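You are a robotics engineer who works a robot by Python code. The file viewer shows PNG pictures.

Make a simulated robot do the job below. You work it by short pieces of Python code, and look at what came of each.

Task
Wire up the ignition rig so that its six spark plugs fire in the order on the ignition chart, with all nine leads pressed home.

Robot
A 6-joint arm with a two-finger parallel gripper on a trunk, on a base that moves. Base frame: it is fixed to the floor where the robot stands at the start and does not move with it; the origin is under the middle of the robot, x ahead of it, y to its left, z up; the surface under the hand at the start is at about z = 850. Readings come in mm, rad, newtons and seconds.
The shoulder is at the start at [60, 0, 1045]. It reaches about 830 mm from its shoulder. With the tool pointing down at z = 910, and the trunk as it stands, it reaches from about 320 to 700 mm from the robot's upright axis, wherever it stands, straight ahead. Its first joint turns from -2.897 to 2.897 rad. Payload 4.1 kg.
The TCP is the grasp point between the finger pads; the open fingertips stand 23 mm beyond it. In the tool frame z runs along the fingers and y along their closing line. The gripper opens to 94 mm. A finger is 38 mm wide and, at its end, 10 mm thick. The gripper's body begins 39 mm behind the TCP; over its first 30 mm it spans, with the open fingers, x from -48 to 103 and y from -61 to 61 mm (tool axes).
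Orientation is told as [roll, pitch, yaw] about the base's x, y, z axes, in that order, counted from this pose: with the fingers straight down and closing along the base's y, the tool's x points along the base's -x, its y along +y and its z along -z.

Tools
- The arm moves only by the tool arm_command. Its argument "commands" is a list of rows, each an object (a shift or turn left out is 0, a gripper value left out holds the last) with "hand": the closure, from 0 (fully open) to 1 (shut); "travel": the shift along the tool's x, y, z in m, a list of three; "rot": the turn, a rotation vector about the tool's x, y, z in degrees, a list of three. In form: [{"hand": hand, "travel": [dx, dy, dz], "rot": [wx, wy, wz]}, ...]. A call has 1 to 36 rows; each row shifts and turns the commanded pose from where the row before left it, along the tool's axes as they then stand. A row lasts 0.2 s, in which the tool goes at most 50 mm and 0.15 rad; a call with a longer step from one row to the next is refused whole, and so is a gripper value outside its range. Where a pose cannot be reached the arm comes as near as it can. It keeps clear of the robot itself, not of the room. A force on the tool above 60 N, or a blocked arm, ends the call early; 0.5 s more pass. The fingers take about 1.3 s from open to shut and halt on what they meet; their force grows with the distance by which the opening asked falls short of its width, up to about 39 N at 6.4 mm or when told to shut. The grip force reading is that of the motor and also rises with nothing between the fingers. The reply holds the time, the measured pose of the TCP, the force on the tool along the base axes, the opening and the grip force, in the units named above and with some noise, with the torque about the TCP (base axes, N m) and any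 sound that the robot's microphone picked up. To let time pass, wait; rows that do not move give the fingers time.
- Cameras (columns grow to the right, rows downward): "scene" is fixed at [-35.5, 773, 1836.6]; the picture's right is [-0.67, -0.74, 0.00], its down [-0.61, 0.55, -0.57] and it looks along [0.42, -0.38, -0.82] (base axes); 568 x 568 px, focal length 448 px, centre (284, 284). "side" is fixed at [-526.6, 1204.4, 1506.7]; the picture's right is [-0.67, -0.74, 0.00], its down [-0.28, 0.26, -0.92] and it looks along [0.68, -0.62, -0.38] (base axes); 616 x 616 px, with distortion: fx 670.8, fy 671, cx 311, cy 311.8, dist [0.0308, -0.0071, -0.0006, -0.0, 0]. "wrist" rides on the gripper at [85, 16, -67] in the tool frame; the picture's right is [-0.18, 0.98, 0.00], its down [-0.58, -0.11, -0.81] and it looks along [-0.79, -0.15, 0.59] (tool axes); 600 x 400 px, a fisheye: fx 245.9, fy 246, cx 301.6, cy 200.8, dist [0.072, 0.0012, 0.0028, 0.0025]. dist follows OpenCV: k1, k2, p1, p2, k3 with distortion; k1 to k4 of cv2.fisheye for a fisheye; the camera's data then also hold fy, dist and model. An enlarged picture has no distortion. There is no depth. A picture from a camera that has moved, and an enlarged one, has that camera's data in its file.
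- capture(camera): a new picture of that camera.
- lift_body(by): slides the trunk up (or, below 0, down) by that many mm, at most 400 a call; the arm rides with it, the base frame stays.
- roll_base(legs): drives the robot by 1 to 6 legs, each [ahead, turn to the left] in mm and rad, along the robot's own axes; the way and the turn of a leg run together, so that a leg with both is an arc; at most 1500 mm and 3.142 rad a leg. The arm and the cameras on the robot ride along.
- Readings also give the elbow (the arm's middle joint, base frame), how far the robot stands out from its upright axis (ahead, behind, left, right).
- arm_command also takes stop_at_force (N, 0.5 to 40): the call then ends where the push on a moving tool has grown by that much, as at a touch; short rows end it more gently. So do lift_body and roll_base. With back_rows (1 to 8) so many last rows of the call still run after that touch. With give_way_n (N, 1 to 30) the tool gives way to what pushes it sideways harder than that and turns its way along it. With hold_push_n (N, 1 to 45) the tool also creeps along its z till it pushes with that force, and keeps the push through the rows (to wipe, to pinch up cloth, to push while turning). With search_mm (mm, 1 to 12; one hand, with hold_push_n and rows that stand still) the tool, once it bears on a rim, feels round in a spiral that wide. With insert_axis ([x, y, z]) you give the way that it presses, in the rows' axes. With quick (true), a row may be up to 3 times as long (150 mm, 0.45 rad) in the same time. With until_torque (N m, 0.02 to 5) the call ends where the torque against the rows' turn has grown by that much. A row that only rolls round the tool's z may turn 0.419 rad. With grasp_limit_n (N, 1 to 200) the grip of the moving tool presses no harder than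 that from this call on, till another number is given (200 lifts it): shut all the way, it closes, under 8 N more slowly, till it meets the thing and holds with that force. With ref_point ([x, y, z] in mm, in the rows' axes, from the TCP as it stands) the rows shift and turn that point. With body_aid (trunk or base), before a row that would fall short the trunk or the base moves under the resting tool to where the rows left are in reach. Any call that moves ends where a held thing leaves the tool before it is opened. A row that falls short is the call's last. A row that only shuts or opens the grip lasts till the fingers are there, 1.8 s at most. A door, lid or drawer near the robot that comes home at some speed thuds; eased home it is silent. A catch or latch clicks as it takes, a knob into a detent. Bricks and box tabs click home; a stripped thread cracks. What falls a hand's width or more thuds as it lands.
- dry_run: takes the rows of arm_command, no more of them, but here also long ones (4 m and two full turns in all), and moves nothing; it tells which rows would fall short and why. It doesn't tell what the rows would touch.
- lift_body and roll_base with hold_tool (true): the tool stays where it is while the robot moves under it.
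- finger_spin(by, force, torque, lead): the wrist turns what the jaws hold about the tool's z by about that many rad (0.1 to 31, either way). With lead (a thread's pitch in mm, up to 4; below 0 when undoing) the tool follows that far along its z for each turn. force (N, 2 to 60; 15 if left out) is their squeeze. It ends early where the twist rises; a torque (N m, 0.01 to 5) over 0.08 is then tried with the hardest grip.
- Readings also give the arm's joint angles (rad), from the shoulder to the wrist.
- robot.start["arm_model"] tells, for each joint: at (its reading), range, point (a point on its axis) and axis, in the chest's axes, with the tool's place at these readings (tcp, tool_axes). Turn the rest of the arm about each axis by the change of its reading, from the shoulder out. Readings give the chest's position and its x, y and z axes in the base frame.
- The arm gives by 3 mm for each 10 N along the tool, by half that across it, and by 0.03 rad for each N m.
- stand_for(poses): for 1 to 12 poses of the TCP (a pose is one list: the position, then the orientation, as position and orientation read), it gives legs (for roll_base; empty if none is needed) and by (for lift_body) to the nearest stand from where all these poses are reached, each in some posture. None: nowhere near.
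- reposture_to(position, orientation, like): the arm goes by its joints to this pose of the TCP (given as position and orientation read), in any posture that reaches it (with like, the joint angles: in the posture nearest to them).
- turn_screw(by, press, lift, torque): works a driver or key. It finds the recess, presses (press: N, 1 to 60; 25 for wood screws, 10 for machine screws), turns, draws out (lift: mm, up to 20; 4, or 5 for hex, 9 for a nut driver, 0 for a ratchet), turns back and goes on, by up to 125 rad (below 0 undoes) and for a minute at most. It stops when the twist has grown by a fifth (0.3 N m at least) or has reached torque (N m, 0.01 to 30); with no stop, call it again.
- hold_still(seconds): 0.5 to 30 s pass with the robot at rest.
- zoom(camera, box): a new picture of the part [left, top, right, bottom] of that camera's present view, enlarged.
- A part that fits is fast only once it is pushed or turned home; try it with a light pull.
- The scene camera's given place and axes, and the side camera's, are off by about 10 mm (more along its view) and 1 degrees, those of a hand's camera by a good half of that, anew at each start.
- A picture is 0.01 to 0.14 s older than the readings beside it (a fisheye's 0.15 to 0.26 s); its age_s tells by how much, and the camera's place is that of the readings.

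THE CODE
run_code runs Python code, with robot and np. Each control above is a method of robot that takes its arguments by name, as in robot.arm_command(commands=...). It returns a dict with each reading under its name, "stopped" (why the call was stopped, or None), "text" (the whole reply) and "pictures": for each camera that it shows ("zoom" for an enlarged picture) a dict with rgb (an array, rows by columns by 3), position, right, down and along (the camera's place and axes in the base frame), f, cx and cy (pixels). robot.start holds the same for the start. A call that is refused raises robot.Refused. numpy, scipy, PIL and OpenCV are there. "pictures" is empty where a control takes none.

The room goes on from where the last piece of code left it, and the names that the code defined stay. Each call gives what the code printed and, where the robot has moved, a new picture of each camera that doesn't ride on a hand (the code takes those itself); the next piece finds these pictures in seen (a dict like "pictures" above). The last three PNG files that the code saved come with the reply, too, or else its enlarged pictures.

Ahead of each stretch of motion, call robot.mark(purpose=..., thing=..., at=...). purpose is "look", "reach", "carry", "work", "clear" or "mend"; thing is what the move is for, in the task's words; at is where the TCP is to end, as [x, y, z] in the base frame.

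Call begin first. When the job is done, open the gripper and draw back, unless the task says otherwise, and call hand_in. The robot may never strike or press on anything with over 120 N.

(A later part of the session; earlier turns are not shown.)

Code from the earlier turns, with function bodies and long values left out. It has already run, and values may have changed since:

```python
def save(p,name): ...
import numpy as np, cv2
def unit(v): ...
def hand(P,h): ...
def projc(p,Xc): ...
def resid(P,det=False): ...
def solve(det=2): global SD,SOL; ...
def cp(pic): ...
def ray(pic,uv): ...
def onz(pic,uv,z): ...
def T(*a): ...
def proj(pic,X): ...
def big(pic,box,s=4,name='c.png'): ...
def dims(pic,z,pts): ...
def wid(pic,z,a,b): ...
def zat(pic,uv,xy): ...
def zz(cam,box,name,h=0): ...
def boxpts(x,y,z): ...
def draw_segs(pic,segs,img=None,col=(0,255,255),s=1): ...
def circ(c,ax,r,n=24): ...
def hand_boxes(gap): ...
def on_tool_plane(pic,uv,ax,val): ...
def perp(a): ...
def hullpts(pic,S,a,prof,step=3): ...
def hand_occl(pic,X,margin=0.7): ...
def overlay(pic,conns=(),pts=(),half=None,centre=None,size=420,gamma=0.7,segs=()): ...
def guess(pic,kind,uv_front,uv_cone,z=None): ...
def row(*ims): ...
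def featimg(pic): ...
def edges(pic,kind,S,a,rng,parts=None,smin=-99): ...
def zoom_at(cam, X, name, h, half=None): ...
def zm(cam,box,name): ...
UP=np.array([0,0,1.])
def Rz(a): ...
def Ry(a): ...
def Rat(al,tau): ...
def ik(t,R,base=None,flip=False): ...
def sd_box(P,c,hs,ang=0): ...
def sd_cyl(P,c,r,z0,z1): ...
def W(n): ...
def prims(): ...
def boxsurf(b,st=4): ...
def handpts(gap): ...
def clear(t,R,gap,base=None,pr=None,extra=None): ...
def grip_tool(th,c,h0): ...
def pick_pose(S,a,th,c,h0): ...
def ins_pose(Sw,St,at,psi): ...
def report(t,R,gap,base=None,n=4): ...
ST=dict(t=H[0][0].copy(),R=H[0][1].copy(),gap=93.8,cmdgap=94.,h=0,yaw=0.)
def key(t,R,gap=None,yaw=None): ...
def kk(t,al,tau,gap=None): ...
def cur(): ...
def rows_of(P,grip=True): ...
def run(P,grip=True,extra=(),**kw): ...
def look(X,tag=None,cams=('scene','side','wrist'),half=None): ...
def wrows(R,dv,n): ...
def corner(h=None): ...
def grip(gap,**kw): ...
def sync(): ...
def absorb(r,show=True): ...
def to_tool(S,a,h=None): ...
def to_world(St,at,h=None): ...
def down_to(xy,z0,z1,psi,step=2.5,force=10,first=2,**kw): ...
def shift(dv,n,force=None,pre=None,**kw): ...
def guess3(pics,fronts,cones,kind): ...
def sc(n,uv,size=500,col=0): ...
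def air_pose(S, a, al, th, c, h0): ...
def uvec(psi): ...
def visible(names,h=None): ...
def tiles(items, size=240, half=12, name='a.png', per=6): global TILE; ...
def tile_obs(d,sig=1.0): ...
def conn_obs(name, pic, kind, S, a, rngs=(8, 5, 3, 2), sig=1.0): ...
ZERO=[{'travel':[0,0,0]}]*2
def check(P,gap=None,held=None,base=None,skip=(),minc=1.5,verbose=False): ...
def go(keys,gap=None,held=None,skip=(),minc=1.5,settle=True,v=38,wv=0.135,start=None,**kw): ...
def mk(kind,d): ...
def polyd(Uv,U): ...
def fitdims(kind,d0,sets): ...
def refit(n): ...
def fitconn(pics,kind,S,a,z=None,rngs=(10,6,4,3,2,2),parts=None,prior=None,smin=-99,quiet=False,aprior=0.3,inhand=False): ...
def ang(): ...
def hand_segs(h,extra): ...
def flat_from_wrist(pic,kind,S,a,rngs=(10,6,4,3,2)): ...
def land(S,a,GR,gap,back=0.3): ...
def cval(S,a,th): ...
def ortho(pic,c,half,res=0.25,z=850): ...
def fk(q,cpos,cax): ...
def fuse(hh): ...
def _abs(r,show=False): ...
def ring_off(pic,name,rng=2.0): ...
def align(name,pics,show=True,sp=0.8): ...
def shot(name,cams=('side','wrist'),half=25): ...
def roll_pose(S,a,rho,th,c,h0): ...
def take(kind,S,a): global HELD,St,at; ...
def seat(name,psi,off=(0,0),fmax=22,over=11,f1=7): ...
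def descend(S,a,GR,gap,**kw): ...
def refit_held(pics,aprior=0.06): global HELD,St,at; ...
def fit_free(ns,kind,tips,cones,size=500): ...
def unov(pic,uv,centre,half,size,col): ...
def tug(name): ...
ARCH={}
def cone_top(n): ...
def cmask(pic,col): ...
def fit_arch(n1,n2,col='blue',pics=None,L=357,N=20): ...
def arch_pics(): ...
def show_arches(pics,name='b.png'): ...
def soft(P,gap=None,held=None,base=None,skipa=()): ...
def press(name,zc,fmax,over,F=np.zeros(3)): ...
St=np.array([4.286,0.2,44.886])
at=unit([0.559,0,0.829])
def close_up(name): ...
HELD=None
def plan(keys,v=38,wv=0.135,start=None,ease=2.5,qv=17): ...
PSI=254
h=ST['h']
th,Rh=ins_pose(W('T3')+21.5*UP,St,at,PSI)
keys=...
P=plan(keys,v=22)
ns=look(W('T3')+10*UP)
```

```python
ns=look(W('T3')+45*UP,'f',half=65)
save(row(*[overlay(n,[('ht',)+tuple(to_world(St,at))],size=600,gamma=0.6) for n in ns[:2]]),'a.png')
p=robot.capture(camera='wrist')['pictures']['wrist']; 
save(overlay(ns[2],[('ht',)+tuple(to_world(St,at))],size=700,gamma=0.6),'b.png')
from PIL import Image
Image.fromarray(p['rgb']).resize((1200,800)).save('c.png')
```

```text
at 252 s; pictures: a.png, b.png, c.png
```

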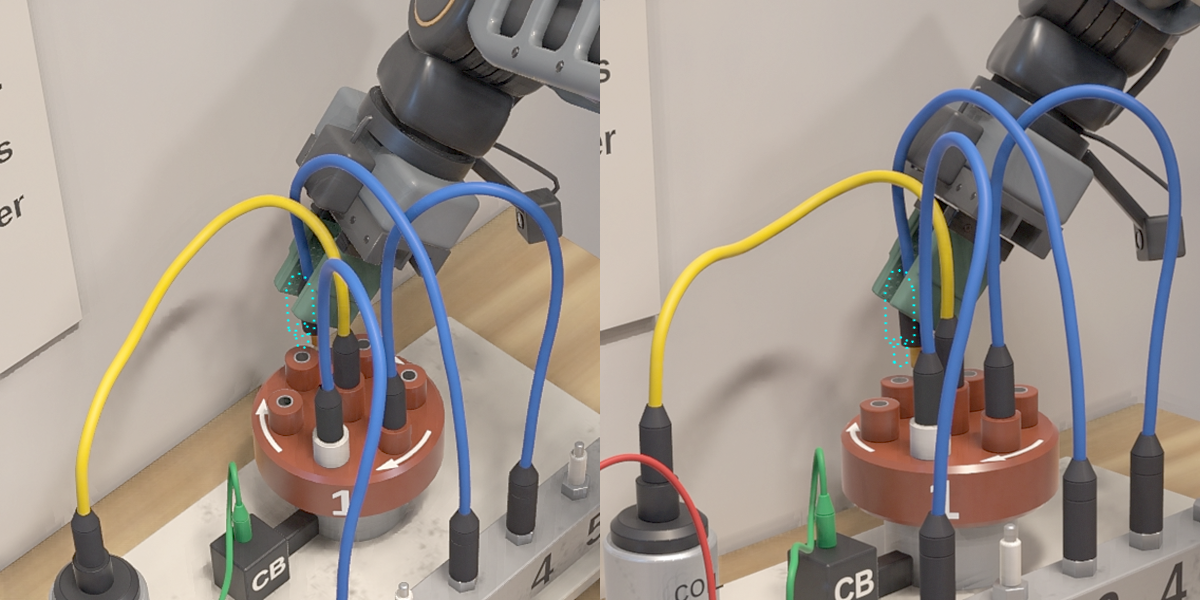

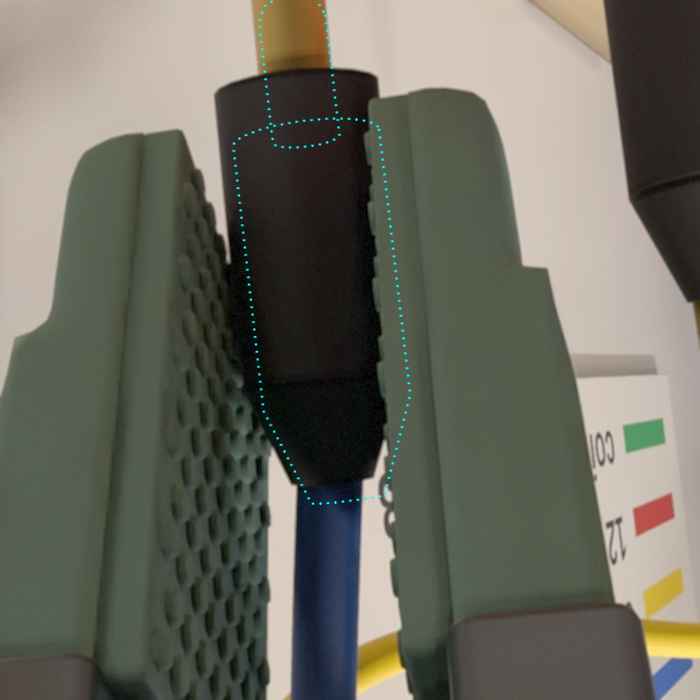

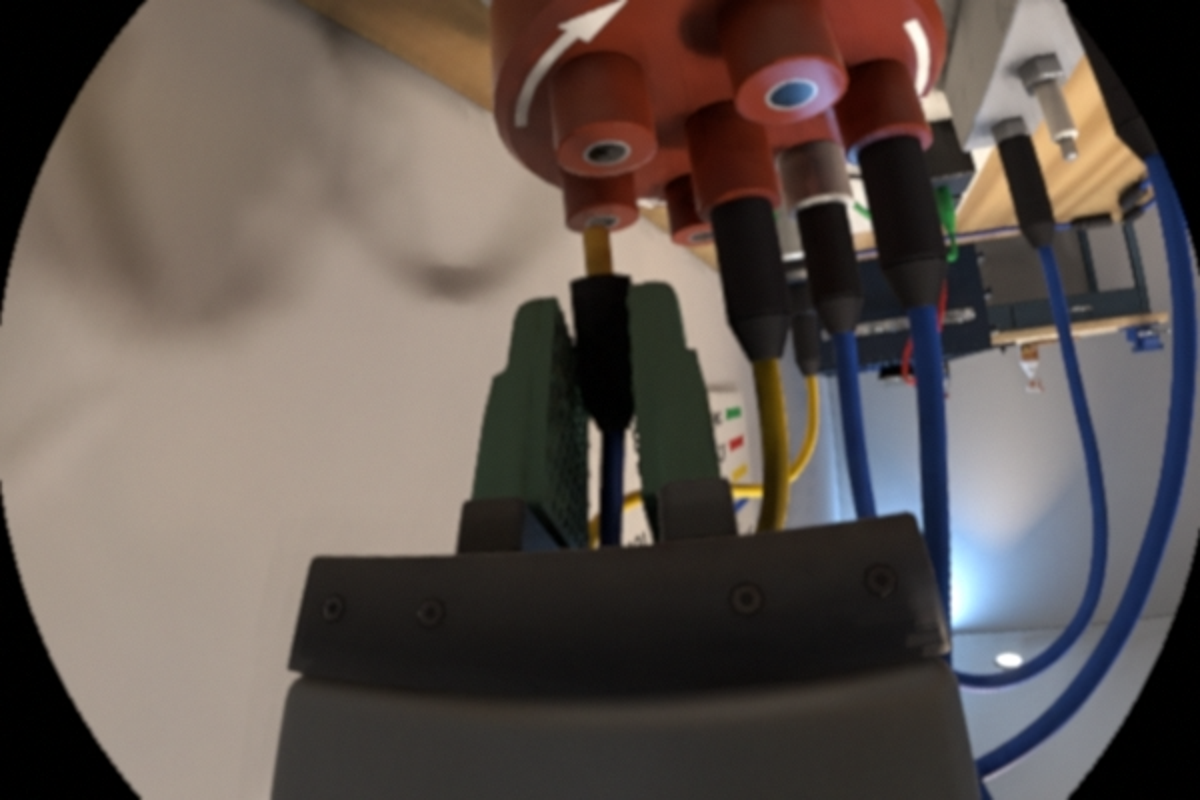

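```python
ns=look(W('T3')+35*UP,'g',half=45); zoom_at('wrist',W('T3')+35*UP+[-2,-8,0],'wz113',113,80); ns[2]='wz113'
Sg,ag=to_world(St,at); U=uvec(PSI)
res=[]
for off in (6,9):
    S2,a2=fitconn(ns,'ht',Sg+U*off,ag,rngs=(7,5,4,3,2),inhand=True,aprior=0.2); res.append((S2,a2))
save(row(*[overlay(n,[('ht',S2,a2)],size=500,gamma=0.55) for n in ns]),'a.png')
```

```text
ht S [688.2 195.7 977.6] a [-0.052 -0.043 -0.998] az 219.4 n [24, 36, 128] med 0.3 ('tool', array([11.389,  0.487, 34.198]), array([0.624, 0.039, 0.781]))
ht S [688.2 195.7 977.5] a [-0.052 -0.041 -0.998] az 218.7 n [24, 36, 128] med 0.26 ('tool', array([11.411,  0.486, 34.23 ]), array([0.623, 0.04 , 0.781]))
at 252 s; pictures: a.png
```

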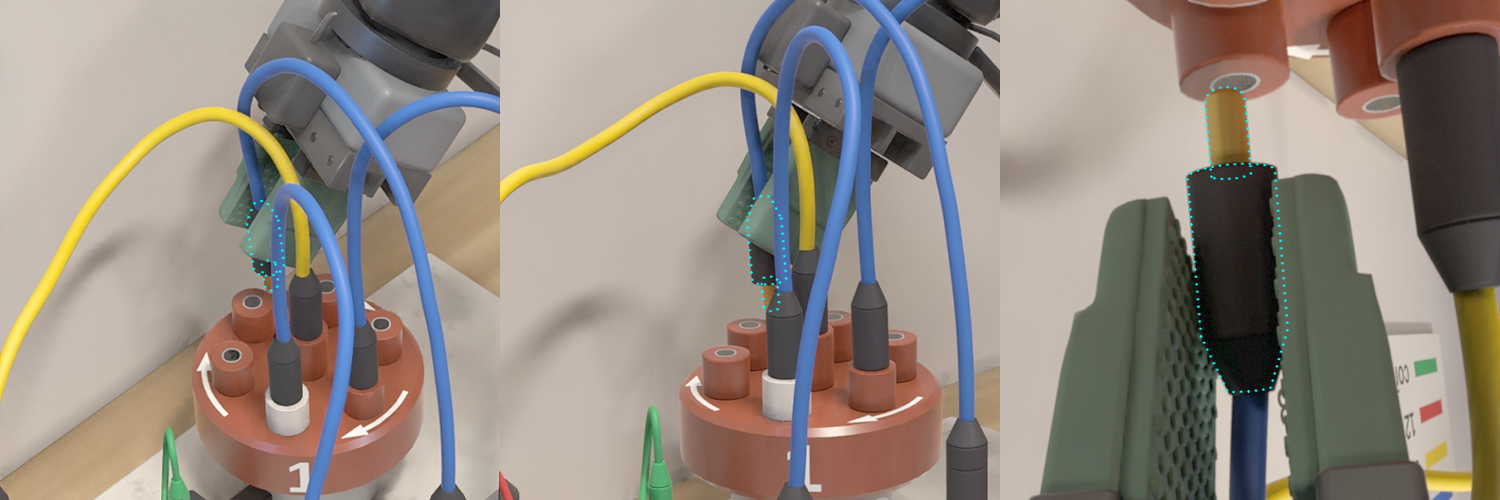

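```python
s2,a2t=to_tool(S2,a2); St=s2*[1,0,1]; at=unit(a2t*[1,0,1]); HELD=('ht',St,at)
th,Rh=ins_pose(W('T3')+19.5*UP,St,at,PSI); report(th,Rh,14.6); report(ins_pose(W('T3'),St,at,PSI)[0],Rh,14.6); report(ins_pose(W('T3'),St,at,PSI)[0],Rh,22)
print(th-ST['t'])
```

```text
t [ 686.  194. 1011.] d 614 q [  18.   63.   53.   42.   70. -107.] [(9.7, 'finger', 'c_TC'), (18.3, 'finger', 'TC'), (23.9, 'finger', 'T3'), (27.4, 'finger', 'T6')]
 t [686. 194. 992.] d 614 q [  18.   65.   52.   42.   69. -108.] [(5.9, 'finger', 'T3'), (8.0, 'finger', 'TC'), (8.0, 'finger', 'c_TC'), (13.6, 'finger', 'T6')]
 t [686. 194. 992.] d 614 q [  18.   65.   52.   42.   69. -108.] [(4.2, 'finger', 'TC'), (4.2, 'finger', 'c_TC'), (7.5, 'finger', 'T3'), (13.9, 'finger', 'T6')]
[ 0.773  8.304 -0.846]
at 252 s; pictures: none, as the robot has not moved
```

```python
r=go([key(th,Rh,14.6)],gap=14.6,held=HELD,v=6,stop_at_force=5)
ns=look(W('T3')+10*UP); d=align('T3',ns)
```

```text
rows 4 d 614..615 j6 69..70 |j5| 42 |j7| 107 step [0. 0. 0. 1. 0. 1.] held-T3:5.0@3 finger-c_TC:9.7@4 held-T6:15.8@0 finger-TC:18.3@4 held-c_TC:22.4@0 held-TC:23.1@1
h 114 t 252.9 pos [ 687.1  191.8 1009.7] rd [0.6 0.2 0.5] ori [  0.2  -38.47  73.84] F [0.4, -0.6, -0.6] M [0.04, 0.02, -0.02] gap 28.6 stop stopped in row 5: the held thing left the tool; the commanded pose is now the measured one {'stopped in row 5': 'the held thing left the tool; the commanded pose is now the measured one'}
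   err [ 0.6 -1.9 -1.5] [-0.03  0.17 -0.03]
sc114 hole mm [-0.15 -0.25] tip mm [ 1.87 -1.26]
si114 hole mm [-0.2 -0.1] tip mm [ 2.66 -0.99]
wr114 hole mm [ 0.  -0.3] tip mm [-1.26  0.97]
hole_eff - W [ 0.02  2.4  -1.28]  move [-0.49  4.34 -5.8 ]
at 253 s; pictures: scene, side, a.png
```

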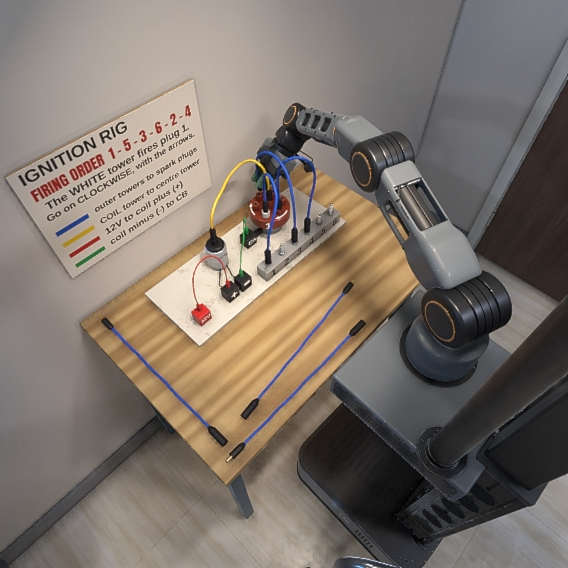

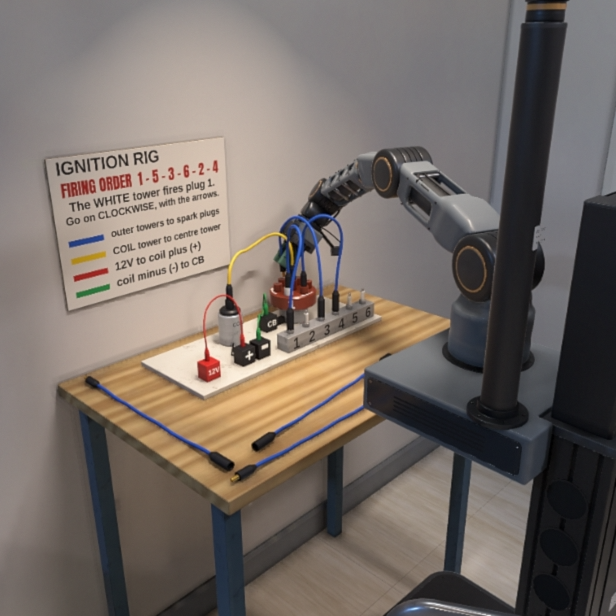

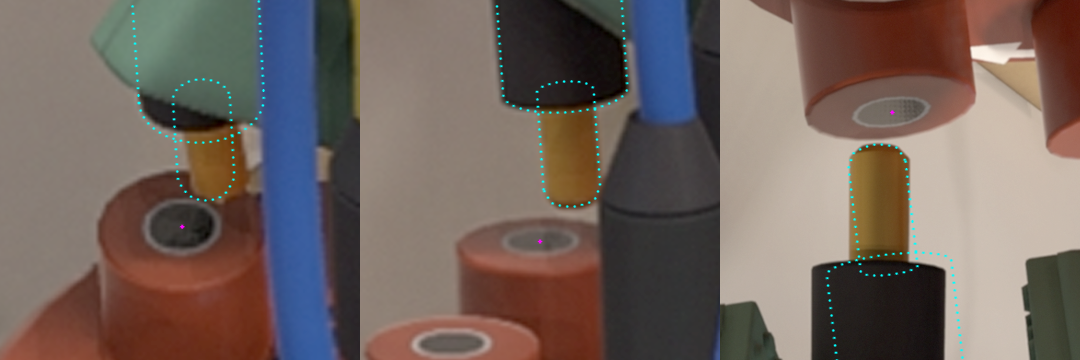

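```python
ns=look(W('T3')+35*UP,'g',half=35); zoom_at('wrist',W('T3')+35*UP+[-2,-4,0],'wz114',114,80); ns[2]='wz114'
Sg,ag=to_world(St,at)
S2,a2=fitconn(ns,'ht',Sg+[0,-2,1],ag,rngs=(7,5,4,3,2),aprior=0.2); print(to_tool(S2,a2))
save(row(*[overlay(n,[('ht',S2,a2)],size=500,gamma=0.55) for n in ns]),'a.png')
```

```text
ht S [690.7 200.9 976. ] a [-0.026 -0.084 -0.996] az 252.9 n [25, 73, 92] med 0.46 
(array([13.386, -1.11 , 32.459]), array([ 0.688, -0.001,  0.725]))
at 253 s; pictures: a.png
```

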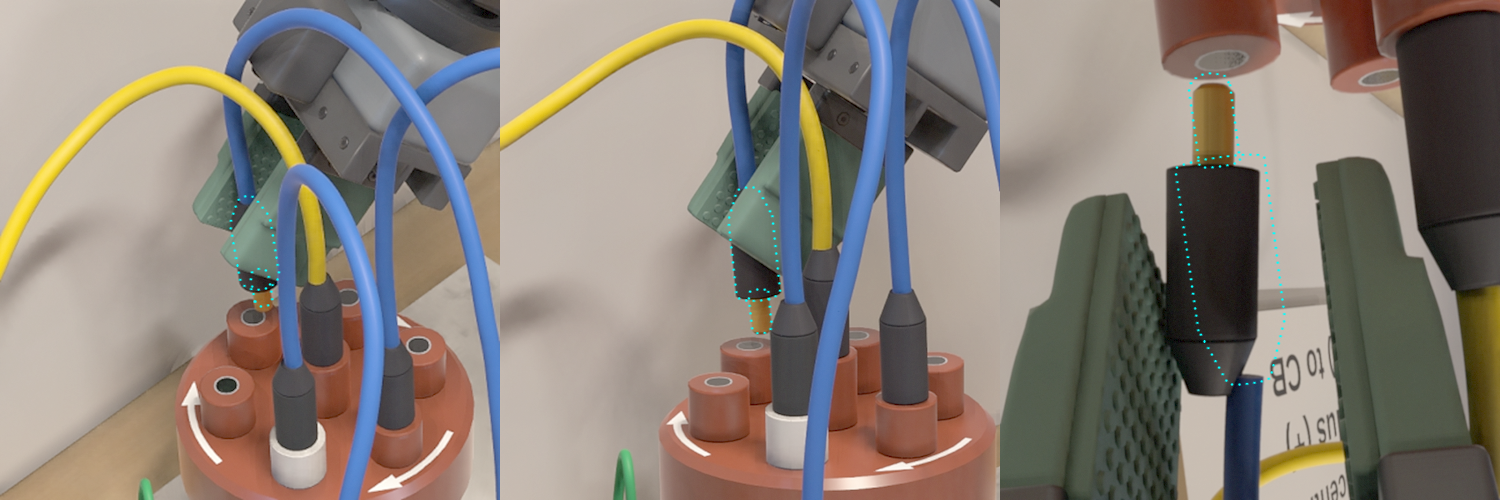

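```python
robot.mark(purpose='mend',thing='free end of the lead from plug 3',at=[float(x) for x in ST['t']])
r=robot.hold_still(seconds=0.5); absorb(r); h=ST['h']
ns=look(W('T3')+35*UP,'g',half=35); zoom_at('wrist',W('T3')+35*UP+[-2,-4,0],'wz%d'%h,h,80); ns[2]='wz%d'%h
S2,a2=fitconn(ns,'ht',S2,a2,rngs=(9,7,5,4,3,2),aprior=0.2); print(to_tool(S2,a2))
save(row(*[overlay(n,[('ht',S2,a2)],size=500,gamma=0.55) for n in ns]),'a.png')
```

```text
h 115 t 253.8 pos [ 687.   192.3 1010. ] rd [1.7 1.  0.6] ori [ -0.44 -38.38  74.23] F [0.2, -0.1, 0.5] M [0.05, -0.01, -0.01] gap 15.2 stop None {'mean force': [0.15, -0.22, 0.18]}
ht S [689.7 202.5 976.6] a [-0.04  -0.036 -0.999] az 221.8 n [39, 71, 135] med 0.28 
(array([12.486,  0.489, 32.628]), array([0.655, 0.035, 0.754]))
at 254 s; pictures: scene, side, a.png
```

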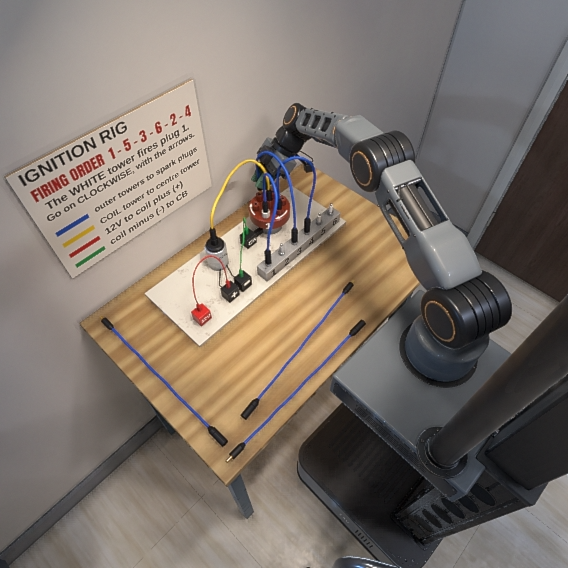

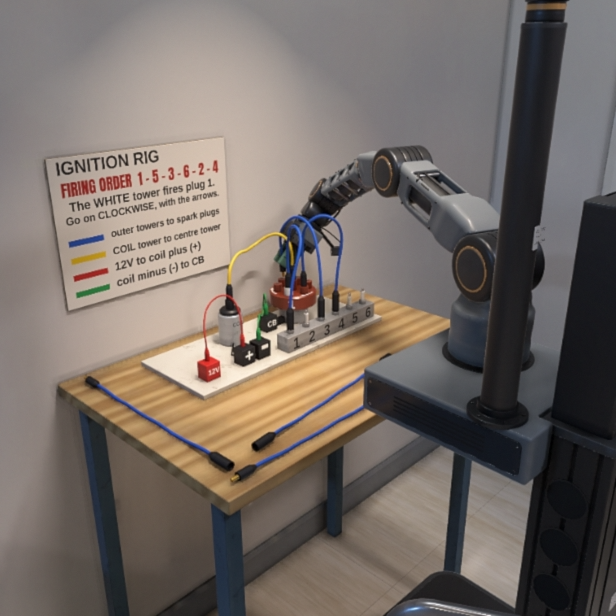

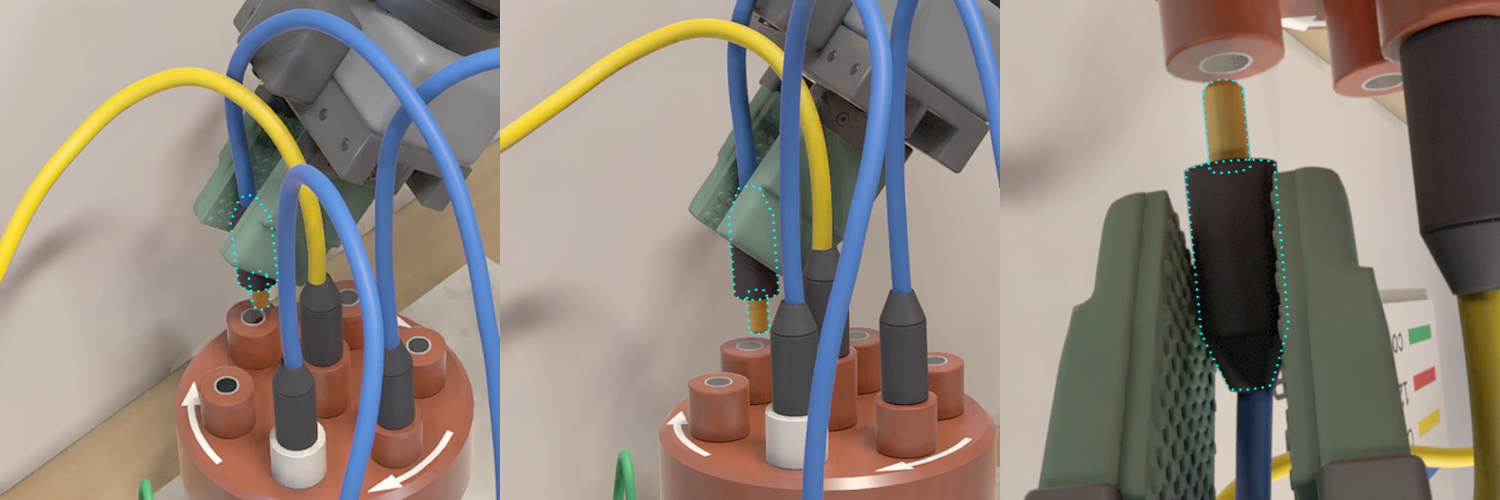

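```python
def go(keys,gap=None,held=None,skip=(),minc=1.5,settle=True,v=38,wv=0.135,start=None,**kw):
    keys=[np.array(k,float) for k in keys]
    if HELD is not None:
        assert ST['cmdgap']==0
        for k in keys: k[6]=0
    P=plan(keys,v=v,wv=wv,start=start)
    assert check(P,gap=gap,held=held,skip=skip,minc=minc),'check failed'
    return run(P,extra=ZERO if settle else (),**kw)
take('ht',S2,a2)
r=robot.hold_still(seconds=0.5); absorb(r); h=ST['h']
ns=look(W('T3')+35*UP,'g',half=35); zoom_at('wrist',W('T3')+35*UP+[-2,-4,0],'wz%d'%h,h,80); ns[2]='wz%d'%h
refit_held(ns,aprior=0.2); print(St,at)
save(row(*[overlay(n,[('ht',)+tuple(to_world(St,at))],size=500,gamma=0.55) for n in ns]),'b.png')
ns=look(W('T3')+10*UP); d=align('T3',ns)
th,Rh=ins_pose(W('T3'),St,at,PSI); report(th,Rh,14.6); report(th,Rh,22); print(ang(),np.degrees(key(th,Rh)[3:6]))
```

```text
h 116 t 254.3 pos [ 687.4  192.1 1009.9] rd [1.6 0.8 0.6] ori [ -0.39 -38.46  74.2 ] F [0.0, -0.1, 0.3] M [0.08, 0.02, -0.02] gap 14.4 stop None {'mean force': [0.24, -0.27, 0.29]}
h 117 t 254.8 pos [ 687.4  192.1 1009.9] rd [1.6 0.9 0.6] ori [ -0.4  -38.46  74.2 ] F [0.9, -0.8, 0.2] M [0.04, 0.02, 0.0] gap 14.3 stop None {'mean force': [0.14, -0.65, 0.49]}
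ht S [690.2 202.1 976.5] a [-0.026 -0.034 -0.999] az 233.1 n [38, 69, 124] med 0.27 ('tool', array([12.684,  0.245, 32.572]), array([0.653, 0.021, 0.757]))
was [12.49  0.   32.63] [0.656 0.    0.755]
[12.684  0.    32.572] [0.653 0.    0.757]
sc117 hole mm [-0.2 -0.2] tip mm [0.23 0.32]
si117 hole mm [-0.15 -0.1 ] tip mm [ 0.19 -0.01]
wr117 hole mm [-0.25  0.15] tip mm [0.57 0.07]
hole_eff - W [ 0.8  -0.18 -0.08]  move [ 0.27  4.03 -5.28]
 t [687. 194. 991.] d 614 q [  18.   66.   52.   44.   69. -109.] [(4.1, 'finger', 'T3'), (8.0, 'finger', 'TC'), (8.0, 'finger', 'c_TC'), (14.2, 'finger', 'T6')]
 t [687. 194. 991.] d 614 q [  18.   66.   52.   44.   69. -109.] [(4.2, 'finger', 'TC'), (4.2, 'finger', 'c_TC'), (6.0, 'finger', 'T3'), (14.5, 'finger', 'T6')]
(np.float64(254.19250690267484), np.float64(-38.460283577211406)) [ -0.    -40.757  74.   ]
at 255 s; pictures: scene, side, b.png, a.png
```

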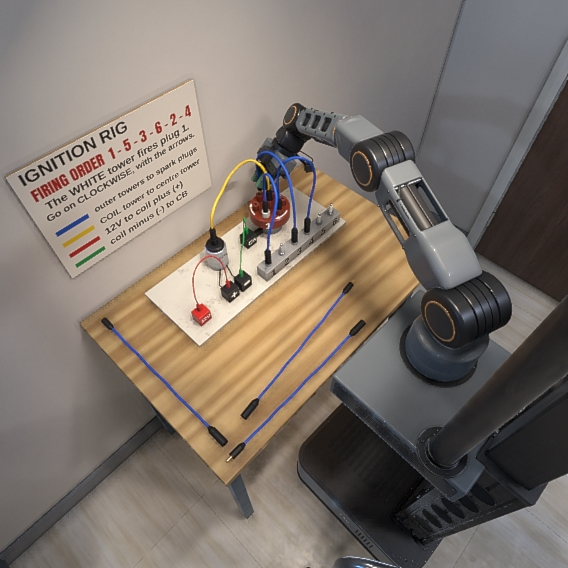

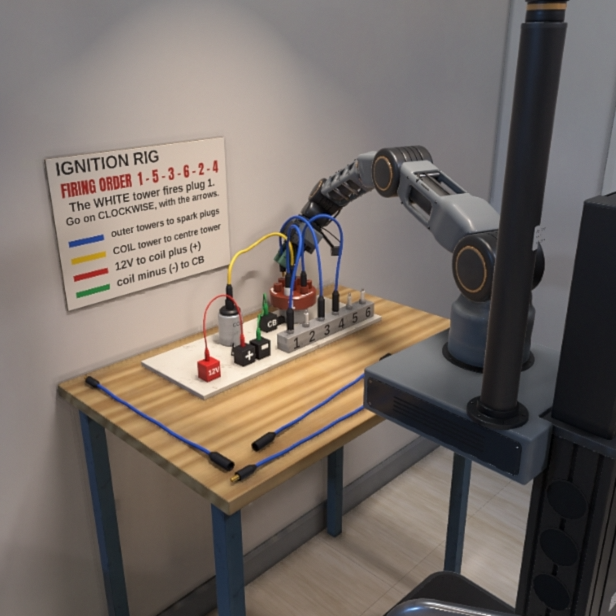

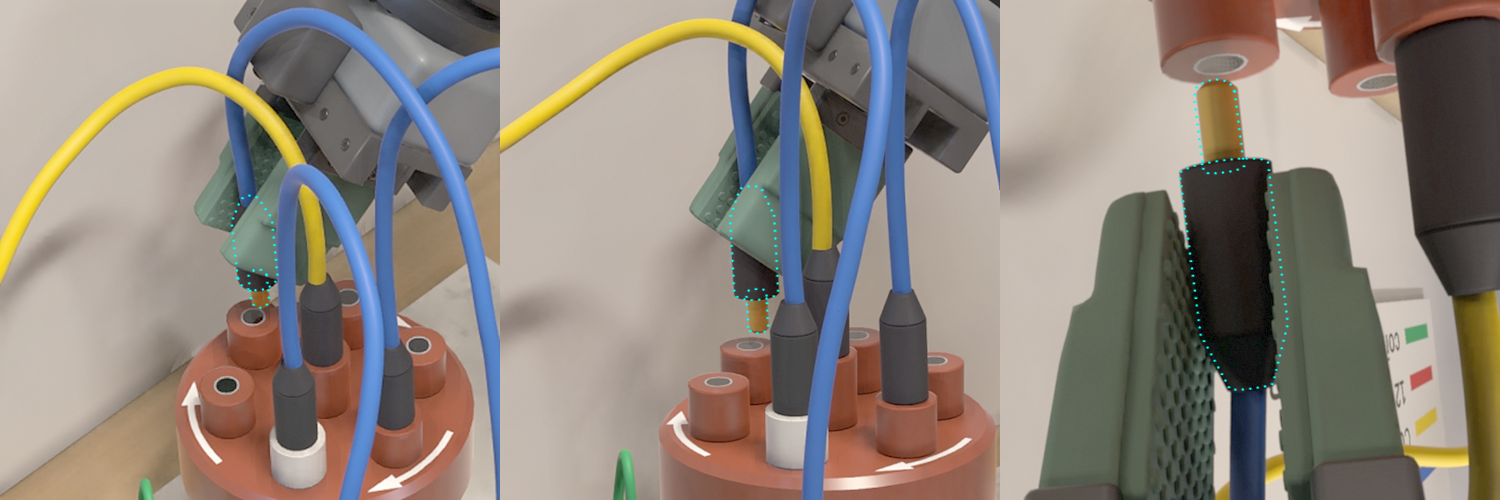

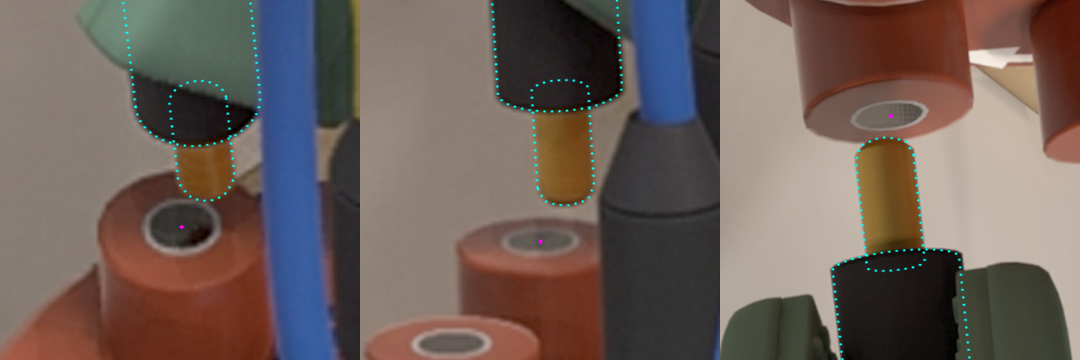

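```python
ok=seat('T3',PSI,off=d,fmax=23.5,over=10,f1=9); print(ok); close_up('T3')
```

```text
h 118 t 256.8 pos [ 687.1  194.4 1000. ] rd [ 2.4 -0.3 -0. ] ori [  0.13 -40.86  73.88] F [0.7, -1.5, 5.2] M [0.17, -0.02, 0.01] gap 14.3 stop None {}
   err [-0.3  0.1  2.7] [ 0.13  0.06 -0.03]
   S [690.3 205.7 967.1]
h 119 t 258.7 pos [686.7 193.5 990.5] rd [ 0.2 -0.4  1.2] ori [ -0.26 -41.27  74.23] F [0.0, 1.5, 18.4] M [0.26, 0.0, 0.02] gap 14.3 stop None {'heard': 'snap'}
   S [690.1 204.9 957.6] seat z target 957.8
True
at 259 s; pictures: scene, side, a.png
```

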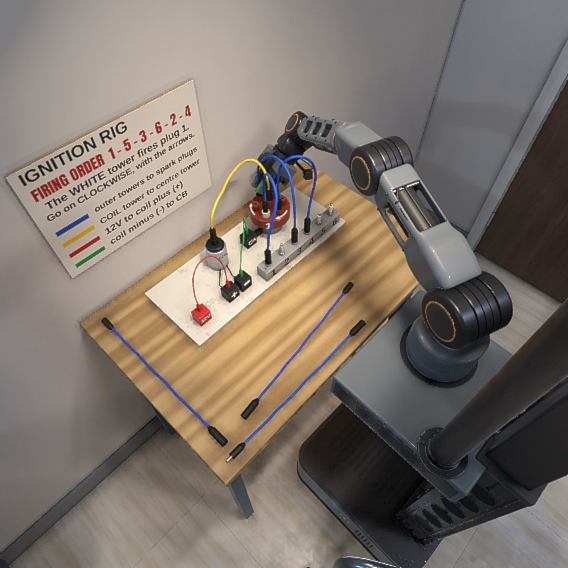

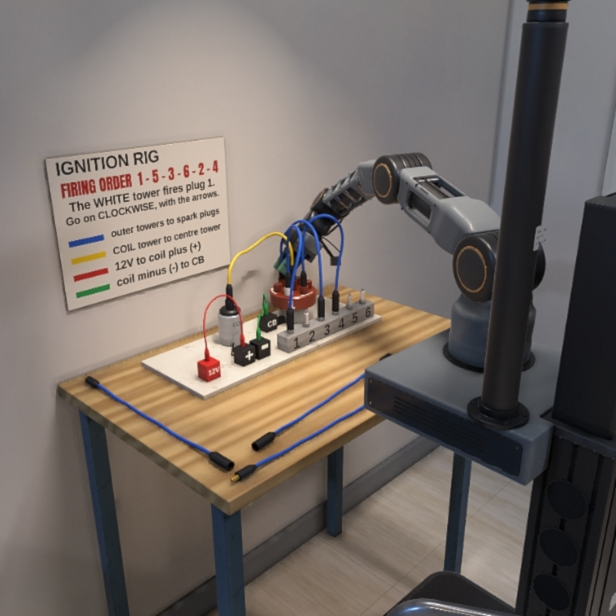

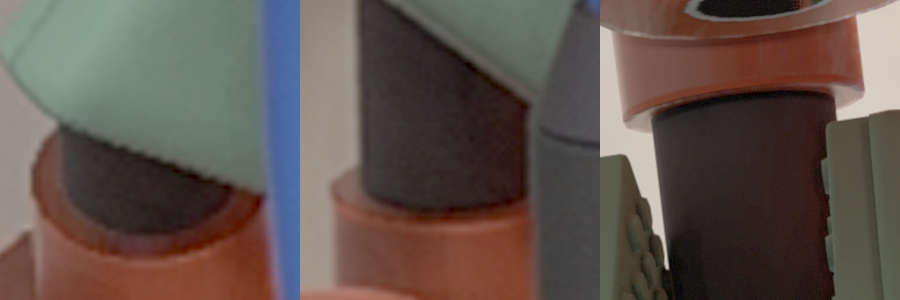

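```python
tug('T3'); HELD=None
robot.mark(purpose='clear',thing='lead in the tower for plug 3',at=[float(x) for x in ST['t']+40*uvec(254)+20*UP])
grip(22)
pics=arch_pics(); fit_arch('P3','T3',pics=pics); fit_arch('P4','T4',pics=pics); fit_arch('P1','T1',pics=pics); fit_arch('COIL','TC',col='yellow',pics=pics)
save(row(*[overlay(n,[],list(np.vstack([ARCH[k] for k in ARCH])),size=600) for n in pics]),'b.png')
S,a=refit('Cb')
```

```text
h 120 t 260.0 pos [686.4 193.6 991.2] rd [ 0.8 -0.2  0.6] ori [  0.07 -40.77  73.92] F [0.1, 1.8, 0.7] M [0.08, -0.06, 0.02] gap 14.3 stop None {'mean force': [0.75, 0.08, 0.44]}
h 121 t 261.4 pos [686.7 193.5 991.6] rd [ 0.7 -0.1  0.3] ori [  0.45 -40.57  73.64] F [-2.9, 0.9, -0.6] M [0.0, 0.08, 0.03] gap 14.3 stop None {'mean force': [-0.82, -0.62, -0.06]}
   rose 1.0
h 122 t 262.8 pos [687.4 193.6 992.7] rd [ 1.6  0.6 -0.1] ori [  0.52 -40.65  73.7 ] F [0.2, -1.0, 1.1] M [0.04, -0.02, 0.02] gap 22.4 stop None {'mean force': [-0.66, -0.51, -0.98]}
('P3', 'T3') apex [ 615.  200. 1116.]
('P4', 'T4') apex [ 582.  161. 1128.]
('P1', 'T1') apex [ 576.  283. 1118.]
('COIL', 'TC') apex [ 702.  203. 1066.]
at 263 s; pictures: scene, side, b.png
```

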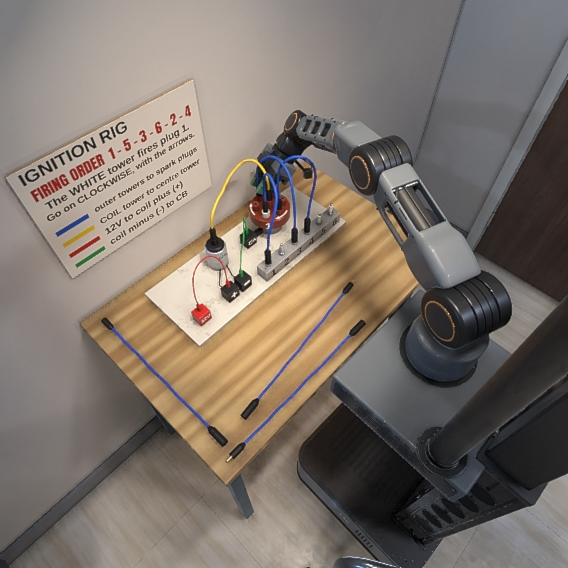

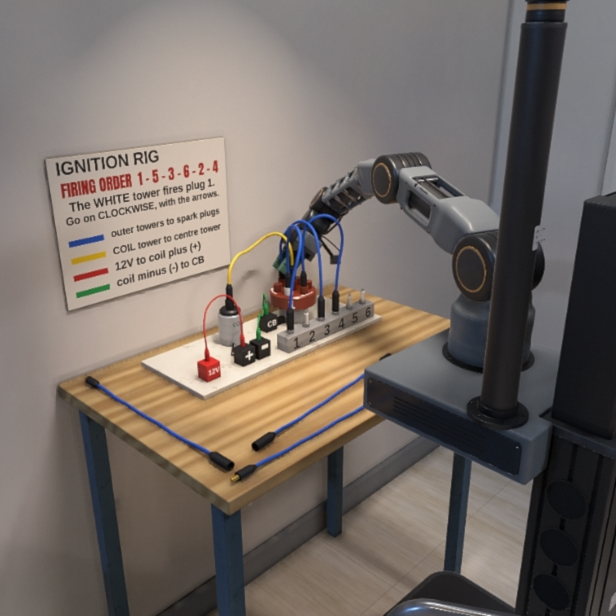

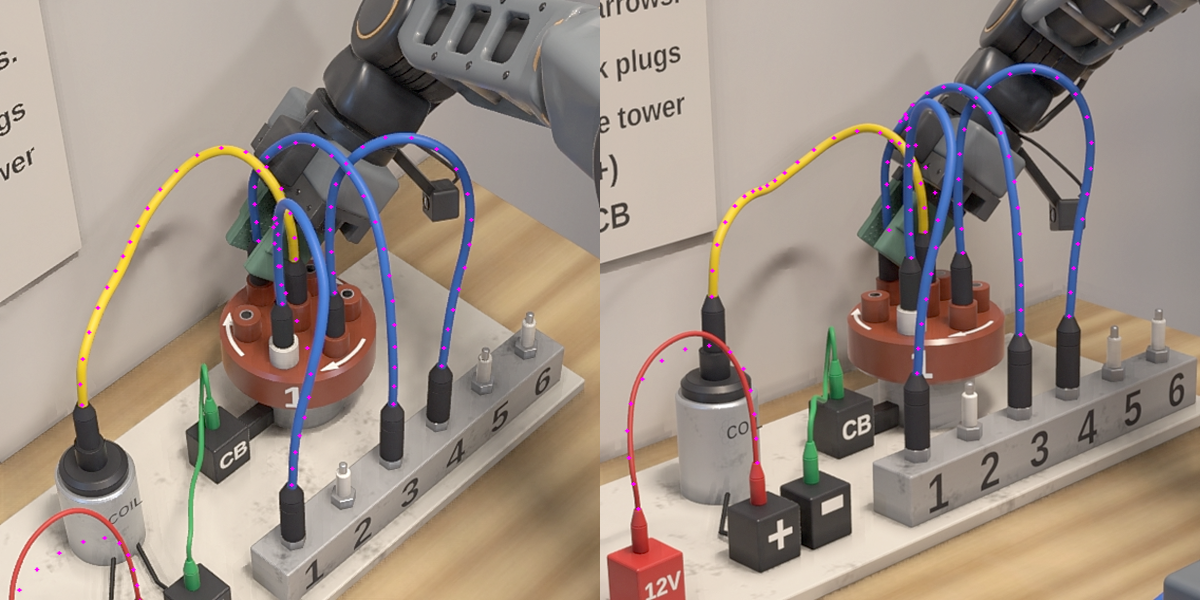

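```python
close_up('T3')
h=ST['h']; zoom_at('wrist',W('T3')+18*UP,'wz%d'%h,h,80)
S2,a2=fitconn(['wz%d'%h],'ht',W('T3'),-UP,rngs=(5,4,3,2),aprior=0.01,prior=lambda S_,a_:np.tile((S_-W('T3'))[:2]*3,10),smin=-99); print(S2-W('T3'))
save(overlay('wz%d'%h,[('ht',W('T3'),-UP)],size=700,gamma=0.55),'b.png')
print(S,a)
```

```text
ht S [689.9 205.5 957.6] a [ 0.012  0.084 -0.996] az 81.8 n [212] med 0.32 
[ 0.027 -0.191 -0.208]
[268.123 617.555 858.451] [-0.195  0.981  0.005]
at 263 s; pictures: a.png, b.png
```

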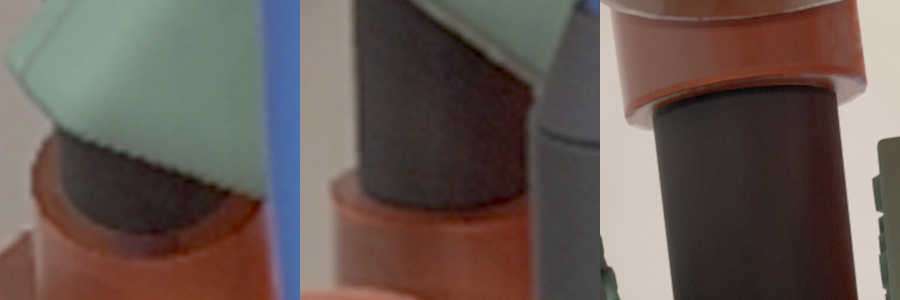

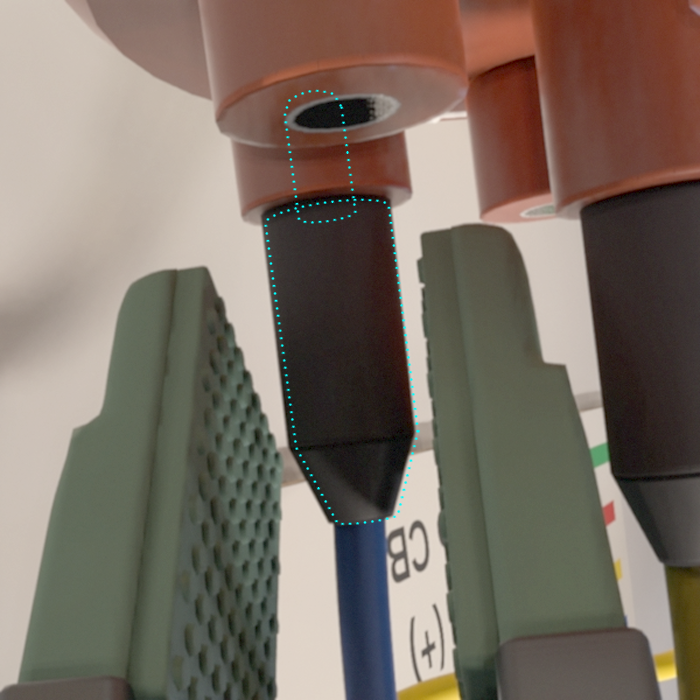

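```python
a[2]=0; a=unit(a); S[2]=858.4; GR=(56,30,7.3)
t,R,al=pick_pose(S,a,*GR); print(t,al); report(t,R,25)
t0=ST['t'].copy(); al0,ta0=ang()
keys=[kk(t0+30*uvec(254)+14*UP,al0,ta0,22),kk(t0+75*uvec(254)+55*UP,250,-36,22),kk([590,45,1110],235,-22,25),kk([450,90,1100],200,-2,28),kk([360,300,1040],150,25,30),kk([285,520,940],110,50,30),kk(t+20*UP,al,GR[0],28)]
P=plan(keys,v=46); print(check(P,verbose=True)); soft(P)
St_,at_=grip_tool(*GR)
for psi in (155,162,170,180):
    th,Rh=ins_pose(W('P2')-29.2*UP,St_,at_,psi); print(psi); report(th,Rh,16.2); report(th,Rh,24); soft([key(th,Rh,16)],16,('boot',St_,at_)); th,Rh=ins_pose(W('P2')+9*UP,St_,at_,psi); soft([key(th,Rh,16)],16,('boot',St_,at_))
```

```text
[275.634 579.853 879.713] 101.26676017811529
 t [276. 580. 880.] d 351 q [-35.  53. 128. 117.  56.  -1.] [(1.1, 'finger', 'table'), (16.1, 'motor', 'table'), (30.0, 'rail', 'table'), (46.9, 'neck', 'table')]
[[ 687.  194.  993.   18.   66.   51.   44.   70. -108.]
 [ 685.  183.  997.   19.   66.   51.   44.   71. -109.]
 [ 678.  159. 1011.   22.   64.   52.   43.   73. -109.]
 [ 669.  127. 1042.   24.   60.   53.   39.   73. -106.]
 [ 652.   96. 1069.   26.   54.   57.   34.   72. -102.]
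 [ 627.   66. 1093.   29.   48.   63.   30.   71.  -99.]
 [ 597.   46. 1109.   30.   42.   70.   25.   68.  -94.]
 [ 568.   46. 1110.   30.   35.   80.   21.   62.  -88.]
 [ 538.   52. 1109.   30.   30.   89.   17.   58.  -80.]
 [ 509.   60. 1107.   29.   25.   97.   12.   54.  -71.]
 [ 483.   71. 1104.   28.   20.  103.    8.   52.  -61.]
 [ 460.   83. 1102.   27.   17.  108.    4.   52.  -50.]
 [ 443.   97. 1098.   25.   15.  112.    0.   53.  -39.]
 [ 428.  116. 1094.   22.   14.  114.   -2.   55.  -29.]
 [ 415.  140. 1087.   19.   13.  117.   -3.   57.  -18.]
 [ 404.  169. 1080.   15.   13.  119.   -2.   58.   -8.]
 [ 393.  200. 1071.   11.   14.  121.    0.   60.    1.]
 [ 382.  234. 1061.    8.   14.  122.    4.   61.    9.]
 [ 372.  267. 1051.    4.   16.  124.    9.   61.   16.]
 [ 360.  300. 1040.    1.   17.  125.   15.   60.   22.]
 [ 348.  332. 1028.   -2.   18.  127.   22.   59.   26.]
 [ 334.  365. 1015.   -6.   20.  129.   30.   56.   28.]
 [ 321.  400. 1000.   -9.   23.  132.   41.   53.   28.]
 [ 308.  436.  984.  -14.   26.  133.   54.   50.   26.]
 [ 297.  473.  965.  -18.   30.  135.   69.   49.   20.]
 [ 287.  510.  946.  -24.   36.  135.   86.   49.   13.]
 [ 280.  547.  923.  -30.   42.  133.  103.   52.    6.]
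 [ 277.  571.  906.  -34.   47.  131.  112.   54.    2.]
 [ 276.  580.  900.  -35.   49.  130.  115.   55.    1.]]
rows 28 d 318..617 j6 49..73 |j5| 115 |j7| 109 step [ 6.  7. 10. 17.  5. 11.] finger-c_T3:2.5@0 finger-TC:5.0@0 finger-c_TC:5.3@0 finger-T3:7.2@0 finger-T6:10.5@1 finger-table:21.1@28
True
   soft: COILTC-motor:-3@0 COILTC-finger:2@0 P3T3-motor:4@0 COILTC-rail:5@0 P3T3-finger:6@0 P4T4-rail:15@0 P3T3-rail:20@0
155
 t [509. 278. 948.] d 367 q [  -8.   34.  124. -110.   20.  142.] [(2.8, 'finger', 'P2'), (14.2, 'finger', 'c_P1'), (17.9, 'finger', 'row'), (18.4, 'finger', 'P1')]
 t [509. 278. 948.] d 367 q [  -8.   34.  124. -110.   20.  142.] [(6.8, 'finger', 'P2'), (10.2, 'finger', 'c_P1'), (14.6, 'finger', 'P1'), (17.9, 'finger', 'row')]
   soft: P1T1-rail:0@0 P1T1-motor:14@0 P1T1-neck:15@0 P1T1-finger:15@0 P3T3-finger:33@0 P1T1-held:41@0 P3T3-held:41@0
   soft: P1T1-rail:-1@0 P1T1-finger:9@0 P1T1-motor:11@0 P1T1-neck:18@0 P3T3-finger:27@0 P1T1-held:39@0 P3T3-held:39@0
162
 t [508. 276. 948.] d 360 q [  -6.   33.  126. -125.   18.  149.] [(2.8, 'finger', 'P2'), (16.9, 'finger', 'c_P1'), (17.9, 'finger', 'row'), (21.5, 'finger', 'P1')]
 t [508. 276. 948.] d 360 q [  -6.   33.  126. -125.   18.  149.] [(6.8, 'finger', 'P2'), (12.9, 'finger', 'c_P1'), (17.9, 'finger', 'row'), (18.1, 'finger', 'P1')]
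   soft: P1T1-rail:1@0 P1T1-motor:18@0 P1T1-finger:18@0 P1T1-neck:20@0 P3T3-finger:32@0 P3T3-motor:40@0 P1T1-held:41@0
   soft: P1T1-rail:-1@0 P1T1-finger:12@0 P1T1-motor:14@0 P1T1-neck:23@0 P3T3-finger:27@0 P1T1-held:39@0 P3T3-held:39@0
170
 t [508. 273. 948.] d 354 q [  -4.   33.  127. -145.   16.  159.] [(2.8, 'finger', 'P2'), (17.9, 'finger', 'row'), (19.0, 'finger', 'c_P1'), (22.4, 'finger', 'c_P3')]
 t [508. 273. 948.] d 354 q [  -4.   33.  127. -145.   16.  159.] [(6.8, 'finger', 'P2'), (15.0, 'finger', 'c_P1'), (17.9, 'finger', 'row'), (18.5, 'finger', 'c_P3')]
   soft: P1T1-rail:6@0 P1T1-finger:22@0 P1T1-motor:22@0 P1T1-neck:26@0 P3T3-finger:30@0 P3T3-rail:34@0 P3T3-motor:38@0
   soft: P1T1-rail:2@0 P1T1-finger:16@0 P1T1-motor:18@0 P3T3-finger:28@0 P1T1-neck:28@0 P1T1-held:39@0 P3T3-rail:39@0
180
 t [507. 269. 948.] d 350 q [  -1.   32.  128. -174.   15.  176.] [(2.8, 'finger', 'P2'), (18.6, 'finger', 'row'), (20.5, 'finger', 'c_P1'), (21.8, 'finger', 'c_P3')]
 t [507. 269. 948.] d 350 q [  -1.   32.  128. -174.   15.  176.] [(6.8, 'finger', 'P2'), (16.5, 'finger', 'c_P1'), (18.0, 'finger', 'c_P3'), (18.5, 'finger', 'row')]
   soft: P1T1-rail:14@0 P1T1-finger:26@0 P3T3-rail:26@0 P3T3-finger:27@0 P1T1-motor:27@0 P1T1-neck:33@0 P3T3-motor:36@0
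   soft: P1T1-rail:8@0 P1T1-motor:21@0 P1T1-finger:21@0 P3T3-finger:28@0 P3T3-rail:30@0 P1T1-neck:34@0 P1T1-held:39@0
at 263 s; pictures: none, as the robot has not moved
```

```python
robot.mark(purpose='reach',thing='boot of a blue lead (for plug 2)',at=[float(x) for x in t])
r=go(keys,v=46)
ns=look(S-20*a,'e',cams=('wrist',),half=70); S,a,C=flat_from_wrist(ns[0],'boot',S,a)
pics=arch_pics()
for k_ in [('P3','T3'),('P4','T4'),('P1','T1')]: fit_arch(*k_,pics=pics)
fit_arch('COIL','TC',col='yellow',pics=pics)
save(row(overlay(ns[0],[('boot',)+tuple(C)],size=500,gamma=0.6),*[overlay(n,[],list(np.vstack([ARCH[k] for k in ARCH])),size=500) for n in pics]),'a.png')
```

```text
rows 28 d 318..617 j6 49..73 |j5| 115 |j7| 109 step [ 6.  7. 10. 17.  5. 11.] finger-c_T3:2.5@0 finger-TC:5.0@0 finger-c_TC:5.3@0 finger-T3:7.2@0 finger-T6:10.5@1 finger-table:21.1@28
h 123 t 269.1 pos [274.8 579.1 898.9] rd [2.  0.5 1.4] ori [  0.13  55.89 -78.32] F [0.3, -0.2, -0.5] M [0.0, -0.01, 0.0] gap 28.1 stop None {'mean force': [-0.06, 0.27, 0.13]}
   err [-0.8 -0.8 -0.8] [-0.09 -0.09  0.31]
flat [268.6 616.8 858.4] fit z 862.7 len 42.9 az 100.9 shift [ 0.5 -0.8  0. ]
('P3', 'T3') apex [ 621.  205. 1113.]
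('P4', 'T4') apex [ 589.  158. 1119.]
('P1', 'T1') apex [ 572.  282. 1117.]
('COIL', 'TC') apex [ 712.  209. 1070.]
at 269 s; pictures: scene, side, a.png
```

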